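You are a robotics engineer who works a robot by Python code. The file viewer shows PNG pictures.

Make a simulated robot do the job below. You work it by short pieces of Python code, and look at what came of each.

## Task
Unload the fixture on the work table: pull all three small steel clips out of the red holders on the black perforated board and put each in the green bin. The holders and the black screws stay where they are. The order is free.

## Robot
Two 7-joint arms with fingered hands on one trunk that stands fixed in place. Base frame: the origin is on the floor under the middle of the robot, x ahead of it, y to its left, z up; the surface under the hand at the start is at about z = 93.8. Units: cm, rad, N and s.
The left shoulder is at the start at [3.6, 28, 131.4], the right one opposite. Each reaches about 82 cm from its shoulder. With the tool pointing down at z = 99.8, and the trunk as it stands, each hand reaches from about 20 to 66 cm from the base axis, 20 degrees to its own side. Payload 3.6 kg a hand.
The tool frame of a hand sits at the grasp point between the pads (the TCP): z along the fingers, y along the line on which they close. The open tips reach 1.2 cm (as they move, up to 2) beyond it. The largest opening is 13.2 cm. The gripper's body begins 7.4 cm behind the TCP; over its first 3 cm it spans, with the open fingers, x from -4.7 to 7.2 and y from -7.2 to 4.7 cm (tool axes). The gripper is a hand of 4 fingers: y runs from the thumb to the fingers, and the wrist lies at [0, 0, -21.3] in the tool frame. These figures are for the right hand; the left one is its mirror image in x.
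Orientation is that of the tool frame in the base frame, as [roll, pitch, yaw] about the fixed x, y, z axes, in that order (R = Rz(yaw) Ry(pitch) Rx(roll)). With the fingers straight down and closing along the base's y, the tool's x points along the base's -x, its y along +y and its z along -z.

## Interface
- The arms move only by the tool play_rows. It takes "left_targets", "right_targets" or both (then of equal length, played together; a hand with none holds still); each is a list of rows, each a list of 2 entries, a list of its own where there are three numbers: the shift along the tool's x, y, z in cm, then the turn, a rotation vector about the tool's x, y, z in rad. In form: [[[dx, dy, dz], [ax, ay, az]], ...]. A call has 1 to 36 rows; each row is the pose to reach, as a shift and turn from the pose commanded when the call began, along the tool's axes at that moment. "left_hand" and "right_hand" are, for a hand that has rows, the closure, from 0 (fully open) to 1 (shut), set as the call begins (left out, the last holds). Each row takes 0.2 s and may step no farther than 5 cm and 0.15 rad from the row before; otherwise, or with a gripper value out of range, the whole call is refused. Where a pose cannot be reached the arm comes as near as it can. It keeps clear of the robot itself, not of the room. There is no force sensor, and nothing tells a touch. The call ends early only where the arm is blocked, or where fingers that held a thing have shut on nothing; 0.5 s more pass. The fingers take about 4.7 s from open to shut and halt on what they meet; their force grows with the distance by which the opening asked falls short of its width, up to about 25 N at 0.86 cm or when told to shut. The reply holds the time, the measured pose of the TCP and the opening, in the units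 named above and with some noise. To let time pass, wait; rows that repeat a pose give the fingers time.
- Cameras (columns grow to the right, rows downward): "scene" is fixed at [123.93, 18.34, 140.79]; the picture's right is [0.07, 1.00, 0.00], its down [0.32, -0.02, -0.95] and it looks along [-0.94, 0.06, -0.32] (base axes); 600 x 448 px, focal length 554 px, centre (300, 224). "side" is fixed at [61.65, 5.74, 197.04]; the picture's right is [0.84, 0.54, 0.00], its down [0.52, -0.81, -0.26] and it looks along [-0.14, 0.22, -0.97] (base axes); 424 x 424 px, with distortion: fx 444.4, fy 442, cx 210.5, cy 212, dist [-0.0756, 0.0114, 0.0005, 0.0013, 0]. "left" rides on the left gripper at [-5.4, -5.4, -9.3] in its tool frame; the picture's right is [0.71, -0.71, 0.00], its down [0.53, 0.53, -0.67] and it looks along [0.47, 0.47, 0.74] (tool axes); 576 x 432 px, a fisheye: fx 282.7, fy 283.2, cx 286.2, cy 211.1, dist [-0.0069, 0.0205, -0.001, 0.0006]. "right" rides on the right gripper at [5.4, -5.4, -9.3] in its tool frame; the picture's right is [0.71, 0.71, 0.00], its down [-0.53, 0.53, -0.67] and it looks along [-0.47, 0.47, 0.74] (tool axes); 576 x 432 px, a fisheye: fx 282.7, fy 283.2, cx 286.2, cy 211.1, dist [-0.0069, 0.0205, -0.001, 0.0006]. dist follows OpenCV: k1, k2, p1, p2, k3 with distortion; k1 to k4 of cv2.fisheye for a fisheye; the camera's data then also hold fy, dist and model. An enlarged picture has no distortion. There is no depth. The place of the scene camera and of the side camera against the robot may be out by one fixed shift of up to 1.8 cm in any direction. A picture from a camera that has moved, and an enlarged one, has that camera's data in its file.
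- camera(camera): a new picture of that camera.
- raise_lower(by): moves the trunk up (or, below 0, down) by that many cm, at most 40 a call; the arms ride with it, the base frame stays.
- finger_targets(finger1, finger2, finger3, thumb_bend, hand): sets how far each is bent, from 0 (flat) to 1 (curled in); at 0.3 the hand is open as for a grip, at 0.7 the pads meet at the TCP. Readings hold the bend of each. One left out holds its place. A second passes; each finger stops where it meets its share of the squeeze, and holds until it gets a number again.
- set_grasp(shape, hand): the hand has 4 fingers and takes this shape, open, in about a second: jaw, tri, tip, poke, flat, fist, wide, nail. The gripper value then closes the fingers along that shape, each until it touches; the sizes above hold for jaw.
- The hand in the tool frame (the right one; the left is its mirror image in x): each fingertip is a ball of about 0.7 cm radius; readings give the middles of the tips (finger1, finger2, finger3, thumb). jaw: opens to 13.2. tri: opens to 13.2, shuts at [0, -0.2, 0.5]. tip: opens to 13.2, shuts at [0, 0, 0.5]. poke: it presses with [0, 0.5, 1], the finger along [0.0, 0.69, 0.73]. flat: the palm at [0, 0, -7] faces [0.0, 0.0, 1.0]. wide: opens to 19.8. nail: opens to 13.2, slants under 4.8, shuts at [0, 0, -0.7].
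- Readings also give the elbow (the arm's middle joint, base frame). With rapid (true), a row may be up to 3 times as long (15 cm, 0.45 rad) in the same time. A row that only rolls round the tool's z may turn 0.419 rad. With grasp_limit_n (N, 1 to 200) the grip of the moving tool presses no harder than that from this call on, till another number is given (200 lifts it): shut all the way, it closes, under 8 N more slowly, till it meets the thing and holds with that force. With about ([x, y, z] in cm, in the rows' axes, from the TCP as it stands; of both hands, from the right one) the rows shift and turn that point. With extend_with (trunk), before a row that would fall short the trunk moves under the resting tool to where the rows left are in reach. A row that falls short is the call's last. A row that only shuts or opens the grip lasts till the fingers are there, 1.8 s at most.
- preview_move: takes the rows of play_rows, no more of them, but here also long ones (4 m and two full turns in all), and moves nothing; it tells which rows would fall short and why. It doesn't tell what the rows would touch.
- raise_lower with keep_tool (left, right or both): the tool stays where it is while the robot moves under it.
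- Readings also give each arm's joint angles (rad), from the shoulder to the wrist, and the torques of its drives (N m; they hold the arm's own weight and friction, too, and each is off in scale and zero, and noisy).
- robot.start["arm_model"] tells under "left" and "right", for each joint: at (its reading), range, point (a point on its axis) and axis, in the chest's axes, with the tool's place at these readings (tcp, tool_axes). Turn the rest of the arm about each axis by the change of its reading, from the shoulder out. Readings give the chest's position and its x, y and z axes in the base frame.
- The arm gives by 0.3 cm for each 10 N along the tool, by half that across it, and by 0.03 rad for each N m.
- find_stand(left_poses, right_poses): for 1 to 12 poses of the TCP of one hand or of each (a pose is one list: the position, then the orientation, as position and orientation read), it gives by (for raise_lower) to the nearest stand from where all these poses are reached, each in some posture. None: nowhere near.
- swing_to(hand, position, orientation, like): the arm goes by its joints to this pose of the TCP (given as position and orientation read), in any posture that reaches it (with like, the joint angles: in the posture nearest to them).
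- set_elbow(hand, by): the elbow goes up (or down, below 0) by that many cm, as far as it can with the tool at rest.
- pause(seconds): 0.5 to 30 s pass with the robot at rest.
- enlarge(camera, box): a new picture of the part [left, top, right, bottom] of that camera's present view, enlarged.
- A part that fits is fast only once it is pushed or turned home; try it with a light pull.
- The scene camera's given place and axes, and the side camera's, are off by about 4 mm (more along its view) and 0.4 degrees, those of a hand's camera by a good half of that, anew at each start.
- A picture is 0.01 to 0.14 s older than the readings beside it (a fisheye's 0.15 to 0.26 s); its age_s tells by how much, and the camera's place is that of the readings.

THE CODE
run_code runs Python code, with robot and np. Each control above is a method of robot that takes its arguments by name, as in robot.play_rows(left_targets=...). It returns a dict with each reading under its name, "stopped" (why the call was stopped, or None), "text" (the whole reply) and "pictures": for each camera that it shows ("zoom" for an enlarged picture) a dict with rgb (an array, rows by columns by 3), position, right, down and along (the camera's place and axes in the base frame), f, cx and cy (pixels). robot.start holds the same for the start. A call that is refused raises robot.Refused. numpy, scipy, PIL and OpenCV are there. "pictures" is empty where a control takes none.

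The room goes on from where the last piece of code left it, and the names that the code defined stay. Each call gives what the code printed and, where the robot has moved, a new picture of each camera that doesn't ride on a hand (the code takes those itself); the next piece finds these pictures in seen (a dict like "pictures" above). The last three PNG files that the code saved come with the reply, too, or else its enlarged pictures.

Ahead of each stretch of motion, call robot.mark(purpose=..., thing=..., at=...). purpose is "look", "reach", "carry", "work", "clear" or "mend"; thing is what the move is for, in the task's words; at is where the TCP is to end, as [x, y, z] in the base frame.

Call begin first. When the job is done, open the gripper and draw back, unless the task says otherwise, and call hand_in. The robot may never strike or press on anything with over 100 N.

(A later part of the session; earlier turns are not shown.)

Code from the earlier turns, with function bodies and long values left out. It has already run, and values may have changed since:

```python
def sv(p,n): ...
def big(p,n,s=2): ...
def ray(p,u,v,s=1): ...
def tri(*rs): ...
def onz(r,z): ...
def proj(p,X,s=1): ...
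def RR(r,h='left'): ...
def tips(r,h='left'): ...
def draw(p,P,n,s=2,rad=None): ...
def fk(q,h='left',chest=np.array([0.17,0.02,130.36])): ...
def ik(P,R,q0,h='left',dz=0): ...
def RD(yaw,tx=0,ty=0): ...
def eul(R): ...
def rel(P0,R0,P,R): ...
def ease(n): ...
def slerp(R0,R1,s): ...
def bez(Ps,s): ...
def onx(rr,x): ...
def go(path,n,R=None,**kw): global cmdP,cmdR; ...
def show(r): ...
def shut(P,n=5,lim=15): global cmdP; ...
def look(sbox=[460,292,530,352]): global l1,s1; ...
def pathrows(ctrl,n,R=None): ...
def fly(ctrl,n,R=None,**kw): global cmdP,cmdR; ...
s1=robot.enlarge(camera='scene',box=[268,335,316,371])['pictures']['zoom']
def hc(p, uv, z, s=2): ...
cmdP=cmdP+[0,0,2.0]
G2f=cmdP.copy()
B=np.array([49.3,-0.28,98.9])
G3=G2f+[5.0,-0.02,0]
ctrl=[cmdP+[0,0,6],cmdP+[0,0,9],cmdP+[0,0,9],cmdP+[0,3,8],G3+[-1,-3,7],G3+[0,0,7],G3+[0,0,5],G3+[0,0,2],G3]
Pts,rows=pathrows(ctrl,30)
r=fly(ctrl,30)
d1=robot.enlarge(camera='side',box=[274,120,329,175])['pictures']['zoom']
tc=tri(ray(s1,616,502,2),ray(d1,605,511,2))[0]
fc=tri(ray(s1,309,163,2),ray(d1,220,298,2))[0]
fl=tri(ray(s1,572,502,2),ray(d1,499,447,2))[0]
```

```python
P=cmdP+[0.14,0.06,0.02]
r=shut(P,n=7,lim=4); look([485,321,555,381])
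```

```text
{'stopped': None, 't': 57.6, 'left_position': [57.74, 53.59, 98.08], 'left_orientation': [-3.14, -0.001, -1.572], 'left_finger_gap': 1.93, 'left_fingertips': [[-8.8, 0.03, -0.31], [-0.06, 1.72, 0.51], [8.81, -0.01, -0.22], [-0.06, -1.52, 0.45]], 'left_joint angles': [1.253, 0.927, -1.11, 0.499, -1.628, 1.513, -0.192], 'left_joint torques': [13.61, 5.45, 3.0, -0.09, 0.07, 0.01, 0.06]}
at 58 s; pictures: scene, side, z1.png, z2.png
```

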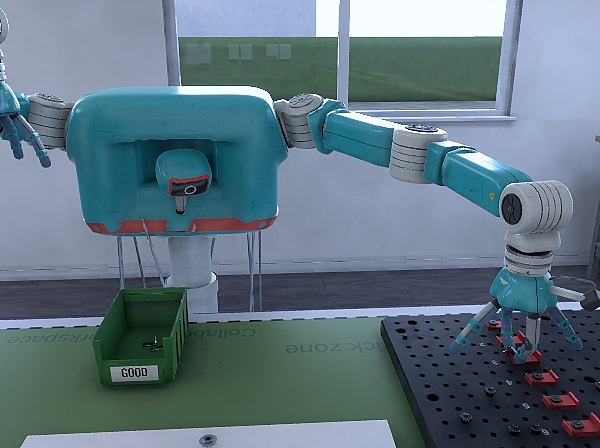

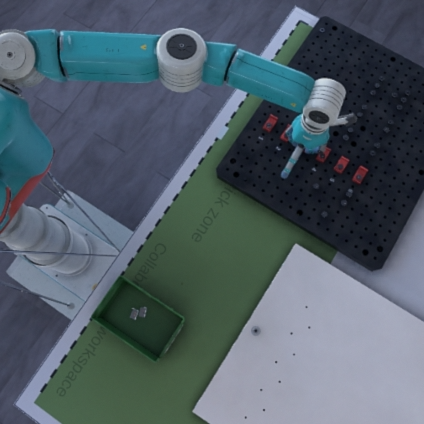

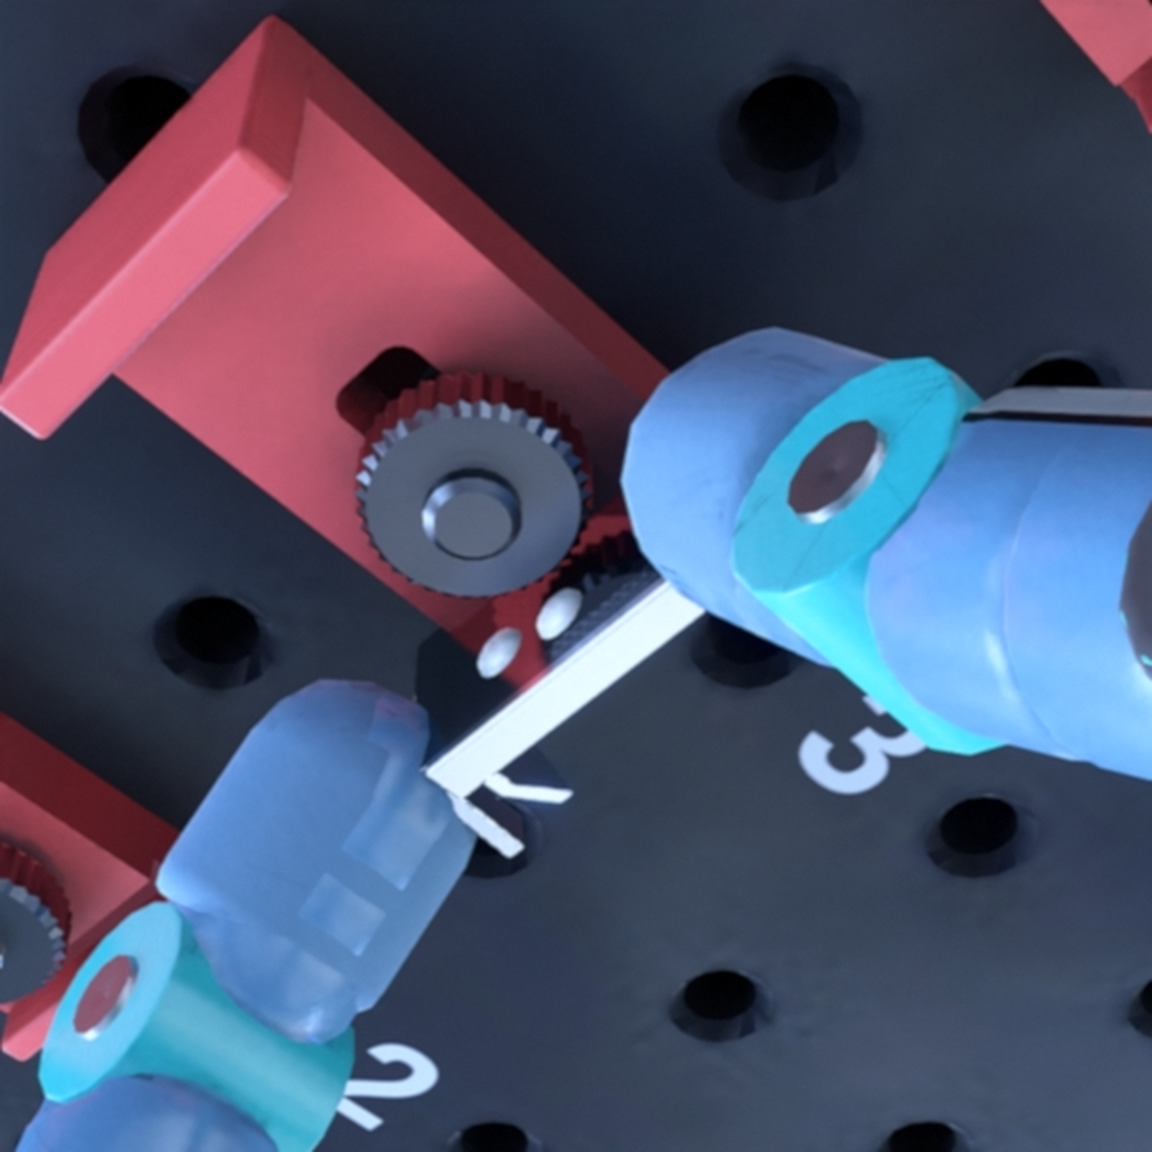

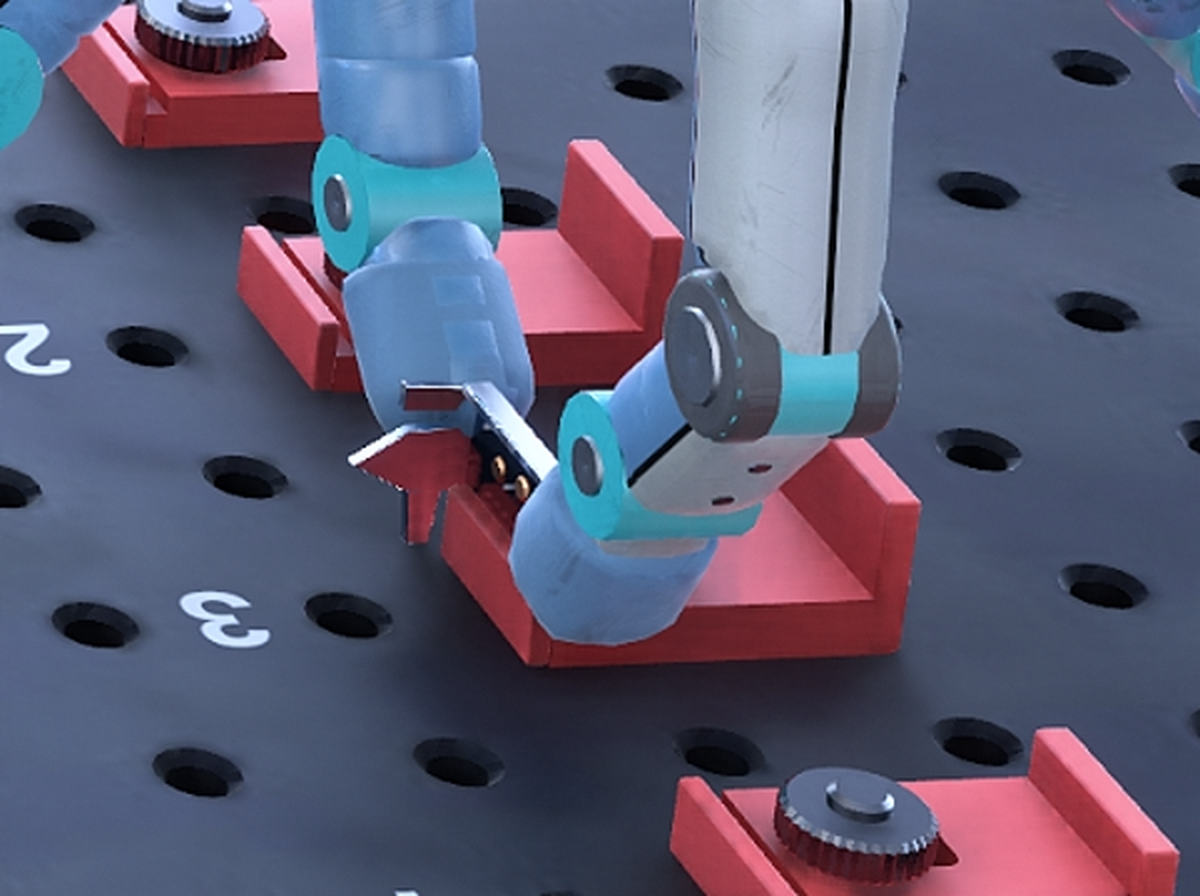

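```python
robot.mark(purpose='work',thing='third steel clip',at=list(cmdP+[0,0,2.5]))
r=go([cmdP+[0,0,0.6],cmdP+[0,0,2.5]],5); look([485,308,560,373])
```

```text
{'stopped': None, 't': 59.0, 'left_position': [57.9, 53.8, 100.81], 'left_orientation': [-3.14, -0.001, -1.572], 'left_finger_gap': 1.93, 'left_fingertips': [[-8.36, 0.06, 0.0], [-0.06, 1.72, 0.51], [8.3, 0.04, 0.08], [-0.06, -1.52, 0.45]], 'left_joint angles': [1.297, 0.941, -1.114, 0.497, -1.63, 1.557, -0.192], 'left_joint torques': [14.16, 5.04, 2.87, -0.44, 0.01, -0.06, 0.01]}
at 59 s; pictures: scene, side, z1.png, z2.png
```

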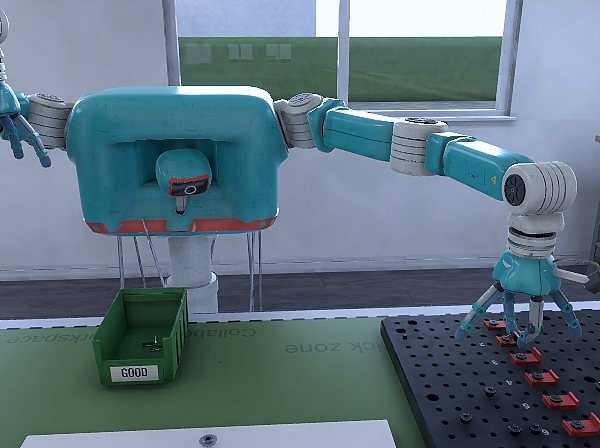

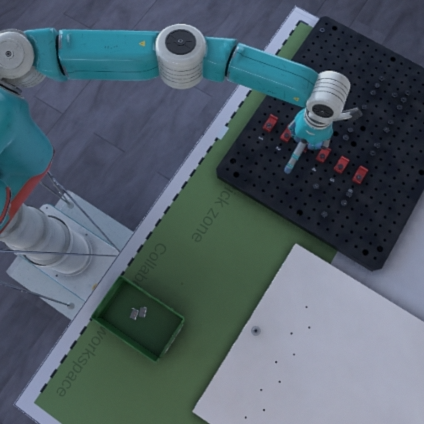

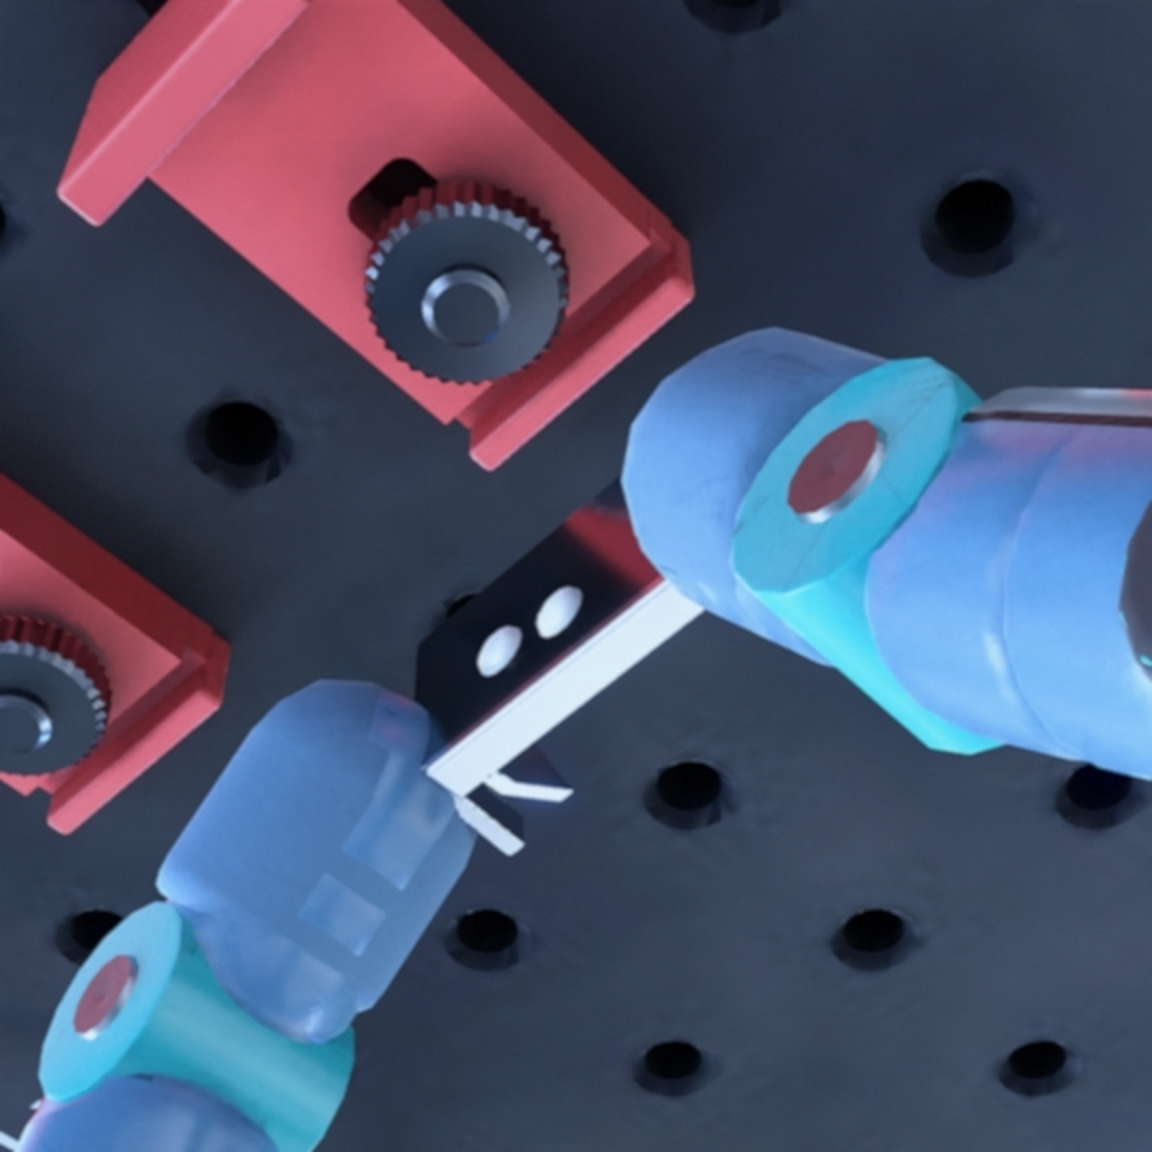

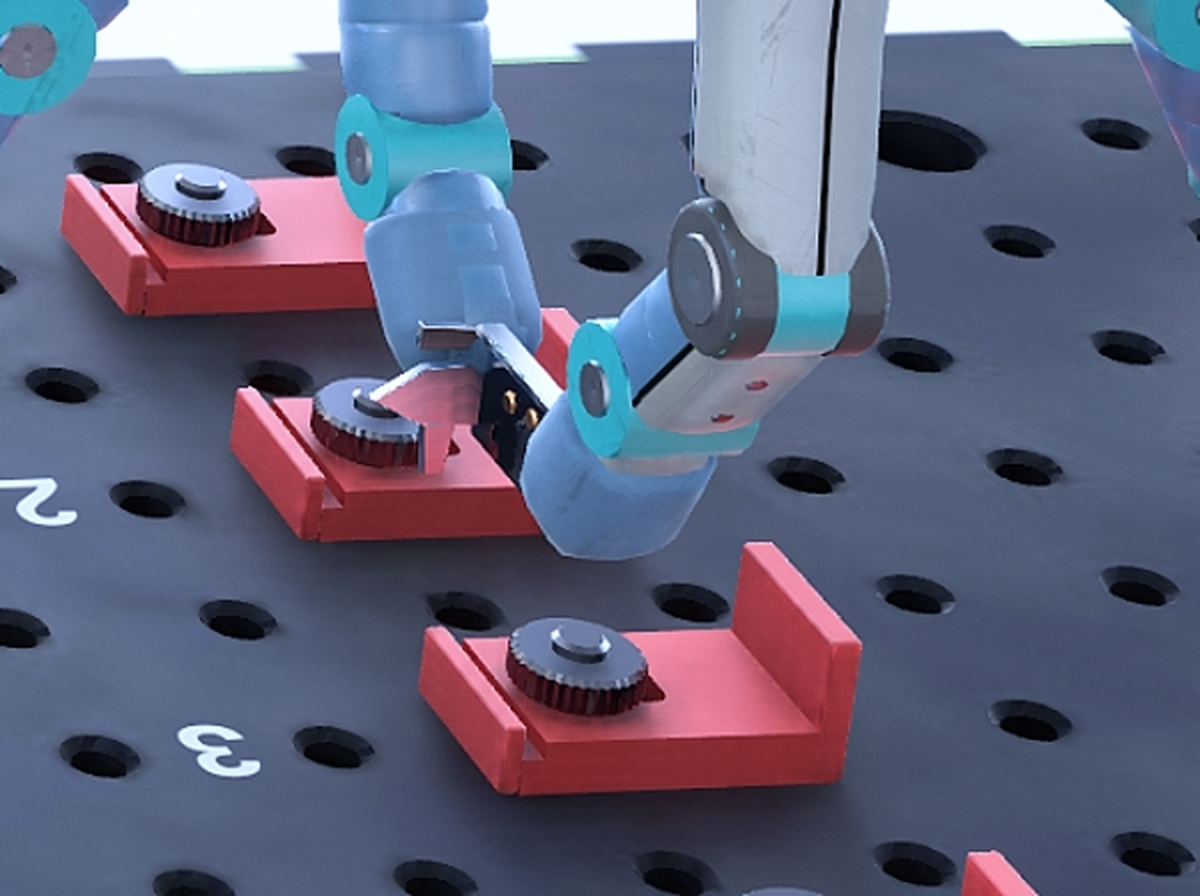

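```python
B=np.array([50.2,-0.28,98.7])
ctrl=[cmdP+[-1,-3,4],cmdP+[-3,-20,3],B+[0,2,8],B+[0,0,8.3],B+[0,0,8.3],B+[0,0,6],B+[0,0,3],B]
Pts,rows=pathrows(ctrl,28)
assert all(p[2]>103.3 for p in Pts if 0.5<p[1]<17)
robot.mark(purpose='carry',thing='third steel clip to the green bin',at=list(B))
r=fly(ctrl,28)
if r['stopped'] is None and r['left_finger_gap']>1.2:
    robot.mark(purpose='clear',thing='third steel clip in the green bin',at=list(cmdP))
    r=robot.play_rows(left_targets=[[[0,0,0],[0,0,0]]],left_hand=0.75); show(r)
look([70,255,220,395])
```

```text
every row is in reach
left fingertips at the last pose, as now bent (base frame): [[50.2, 8.0, 98.7], [48.5, -0.3, 98.2], [50.2, -8.6, 98.6], [51.7, -0.3, 98.2]]
{'stopped': None, 't': 65.0, 'left_position': [50.26, -0.19, 98.65], 'left_orientation': [-3.138, 0.0, -1.572], 'left_finger_gap': 1.93, 'left_fingertips': [[-8.36, 0.06, 0.0], [-0.06, 1.72, 0.51], [8.3, 0.04, 0.08], [-0.06, -1.52, 0.45]], 'left_joint angles': [1.454, 0.255, -1.208, 1.124, -1.724, 1.571, 1.127], 'left_joint torques': [13.74, 2.82, 5.38, 0.3, 0.02, -0.01, 0.06]}
{'stopped': None, 't': 66.5, 'left_position': [50.25, -0.2, 98.67], 'left_orientation': [-3.138, 0.0, -1.572], 'left_finger_gap': 3.23, 'left_fingertips': [[-9.25, 0.02, -0.66], [0.03, 2.35, 0.46], [9.31, -0.03, -0.59], [-0.01, -2.26, 0.52]], 'left_joint angles': [1.454, 0.255, -1.208, 1.126, -1.723, 1.571, 1.127], 'left_joint torques': [13.97, 3.04, 5.43, 0.35, 0.04, 0.02, 0.05]}
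at 67 s; pictures: scene, side, z1.png, z2.png
```

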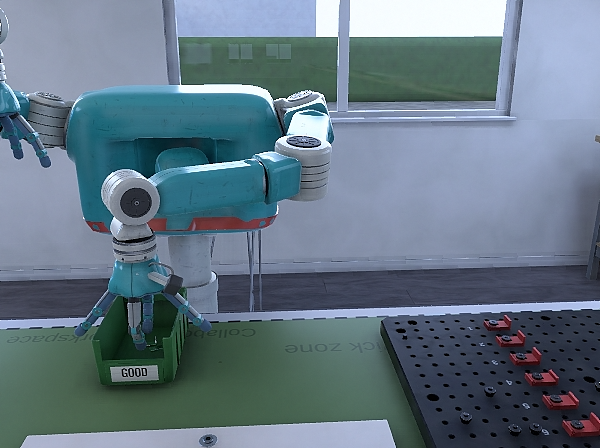

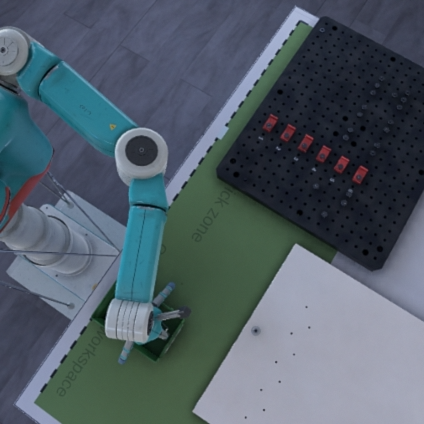

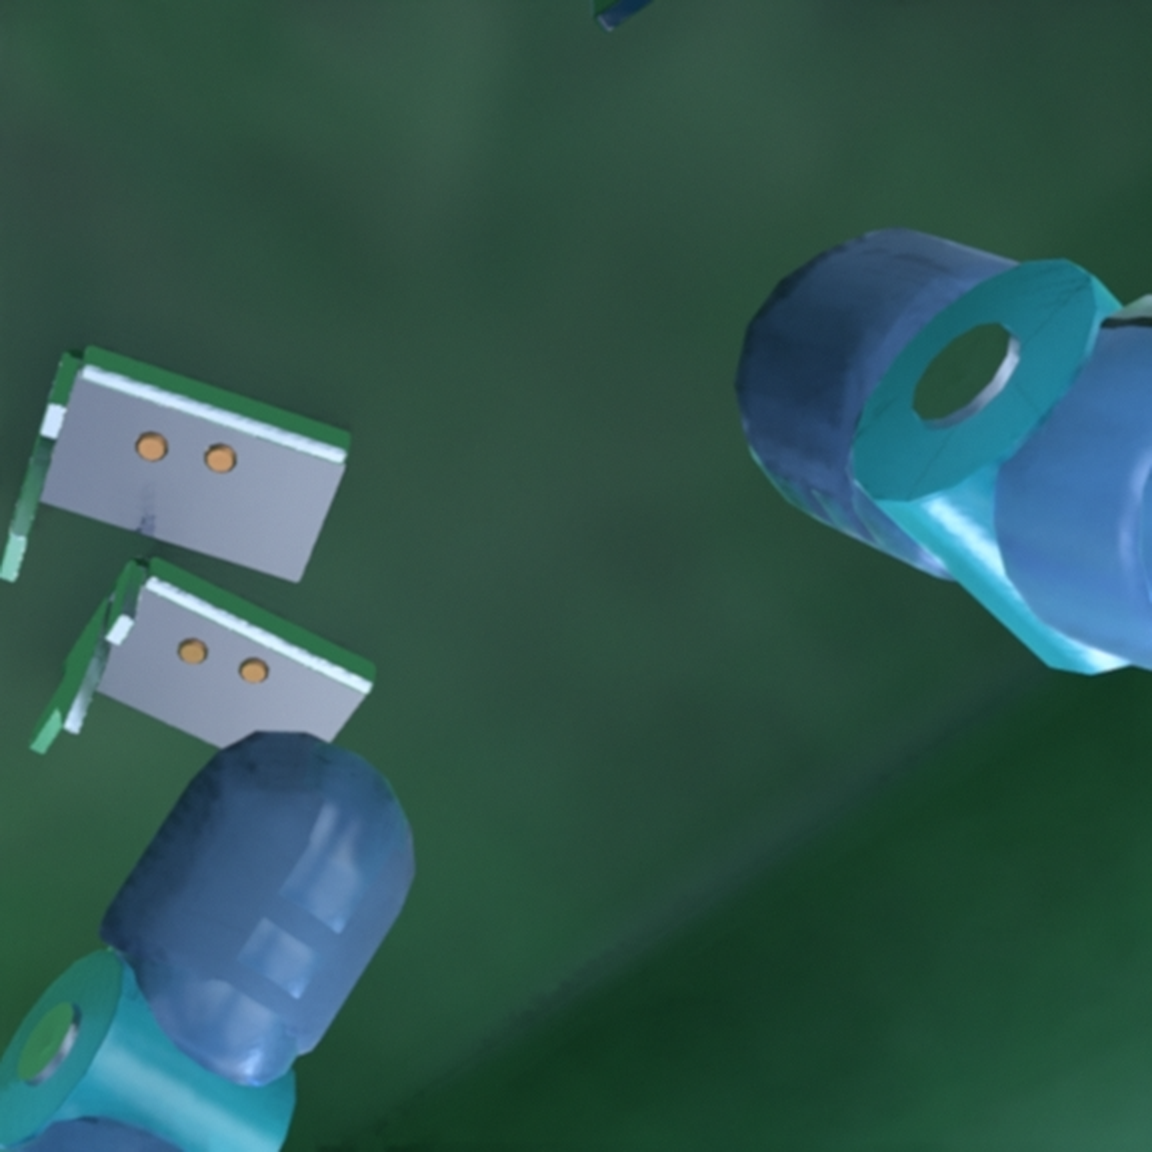

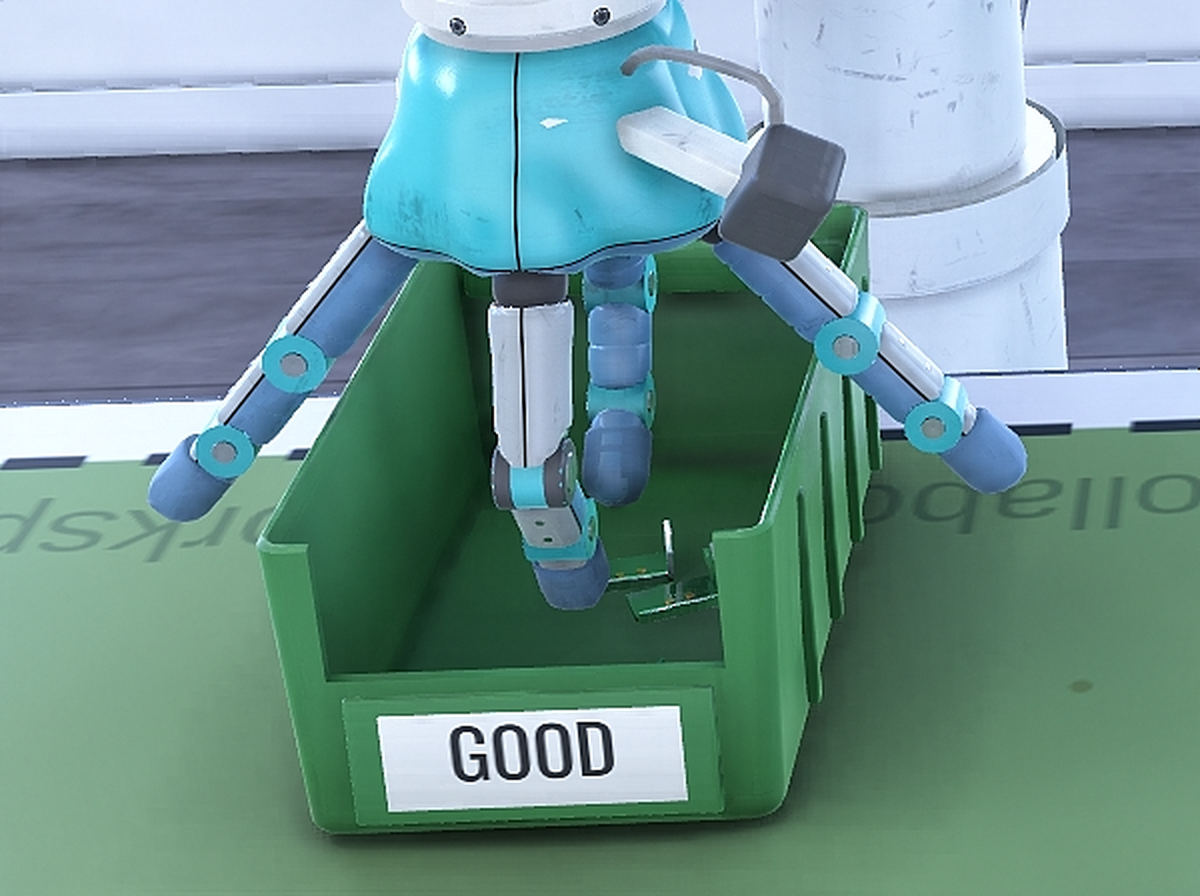

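```python
E=np.array([43,19,114.0])
robot.mark(purpose='clear',thing='green bin',at=list(E))
r=fly([cmdP+[0,0,10],cmdP+[0,0,14],E],14,left_hand=0.0,grasp_limit_n=200)
big(robot.enlarge(camera='side',box=[85,268,190,368])['pictures']['zoom'],'z1.png')
big(robot.enlarge(camera='scene',box=[430,300,600,448])['pictures']['zoom'],'z2.png')
big(robot.enlarge(camera='side',box=[245,85,395,235])['pictures']['zoom'],'z3.png')
```

```text
every row is in reach
left fingertips at the last pose, as now bent (base frame): [[42.9, 28.3, 114.7], [40.6, 18.9, 113.5], [43.0, 9.7, 114.6], [45.2, 19.0, 113.5]]
{'stopped': None, 't': 69.7, 'left_position': [42.89, 18.94, 114.06], 'left_orientation': [-3.138, -0.001, -1.572], 'left_finger_gap': 13.12, 'left_fingertips': [[-9.25, 0.02, -0.66], [-0.05, 7.4, 0.56], [9.22, 0.01, -0.6], [0.03, -7.3, 0.58]], 'left_joint angles': [1.531, 0.984, -1.07, 1.847, -1.361, 1.749, 1.213], 'left_joint torques': [11.81, 2.55, 6.02, -1.65, 0.12, 0.11, 0.01]}
at 70 s; pictures: scene, side, z1.png, z2.png, z3.png
```

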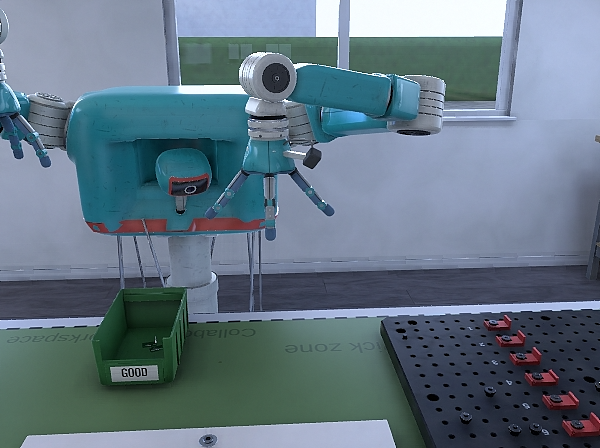

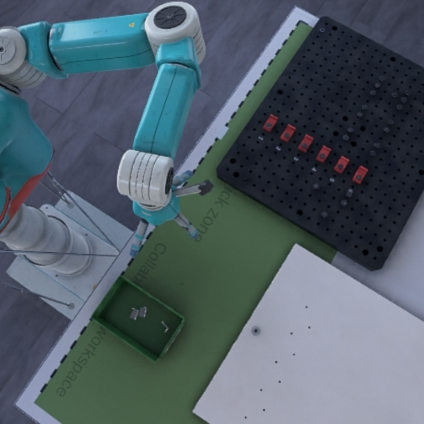

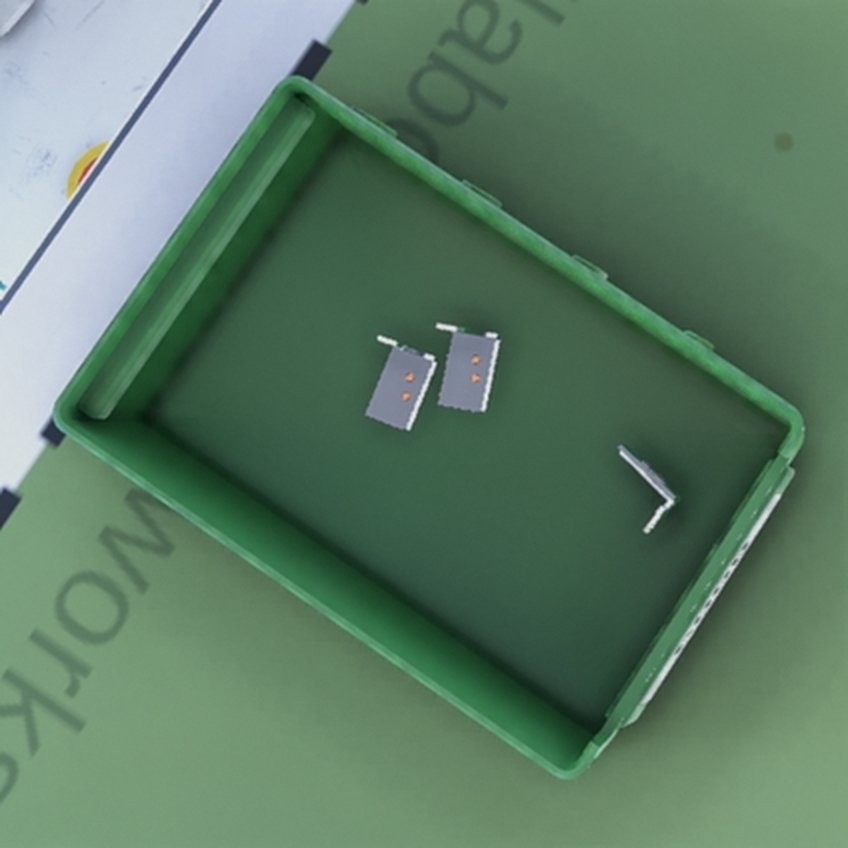

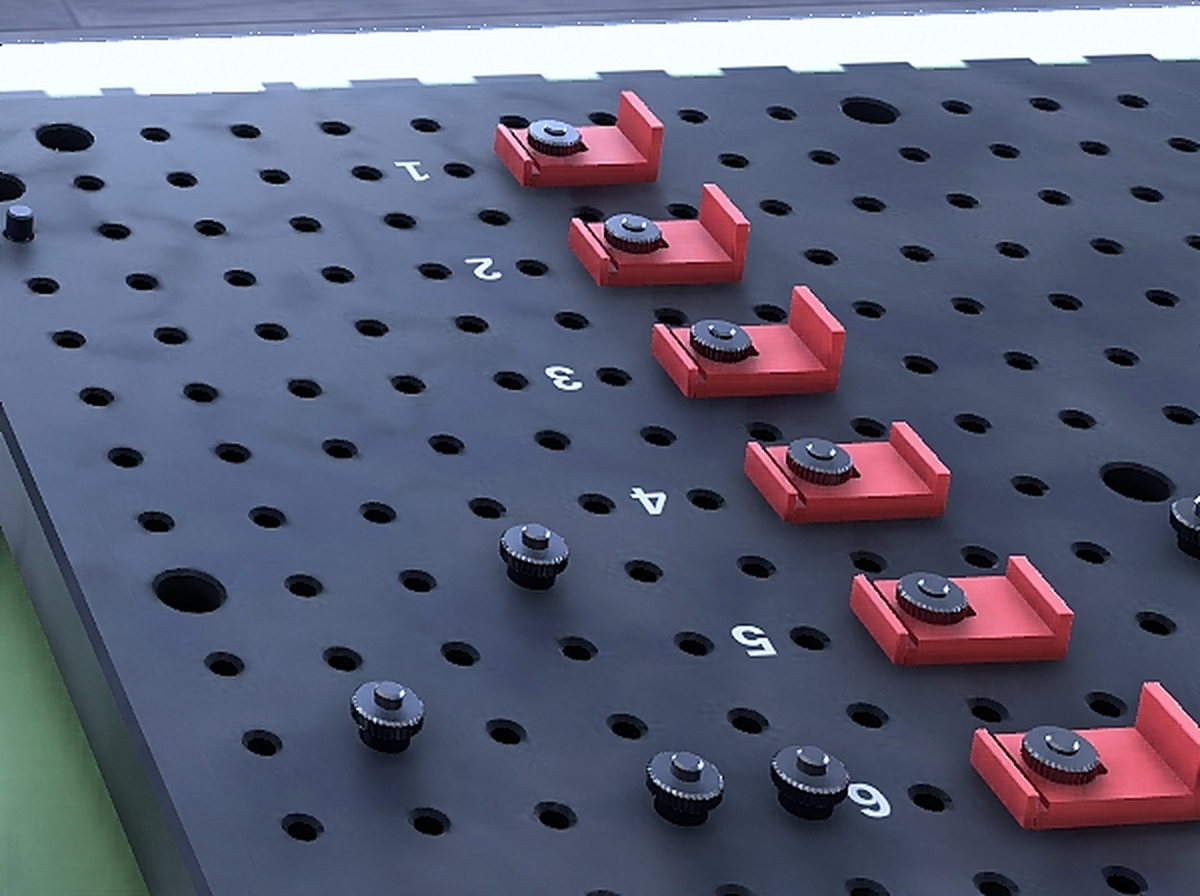

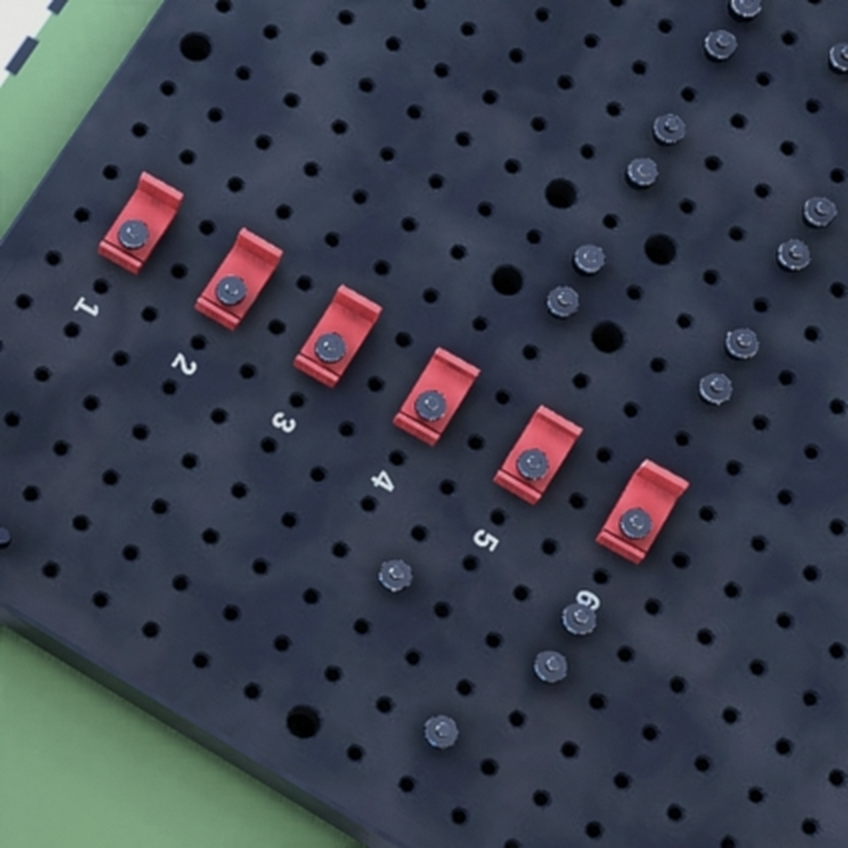

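Request:
hand_in()

```text
Handed in.
```

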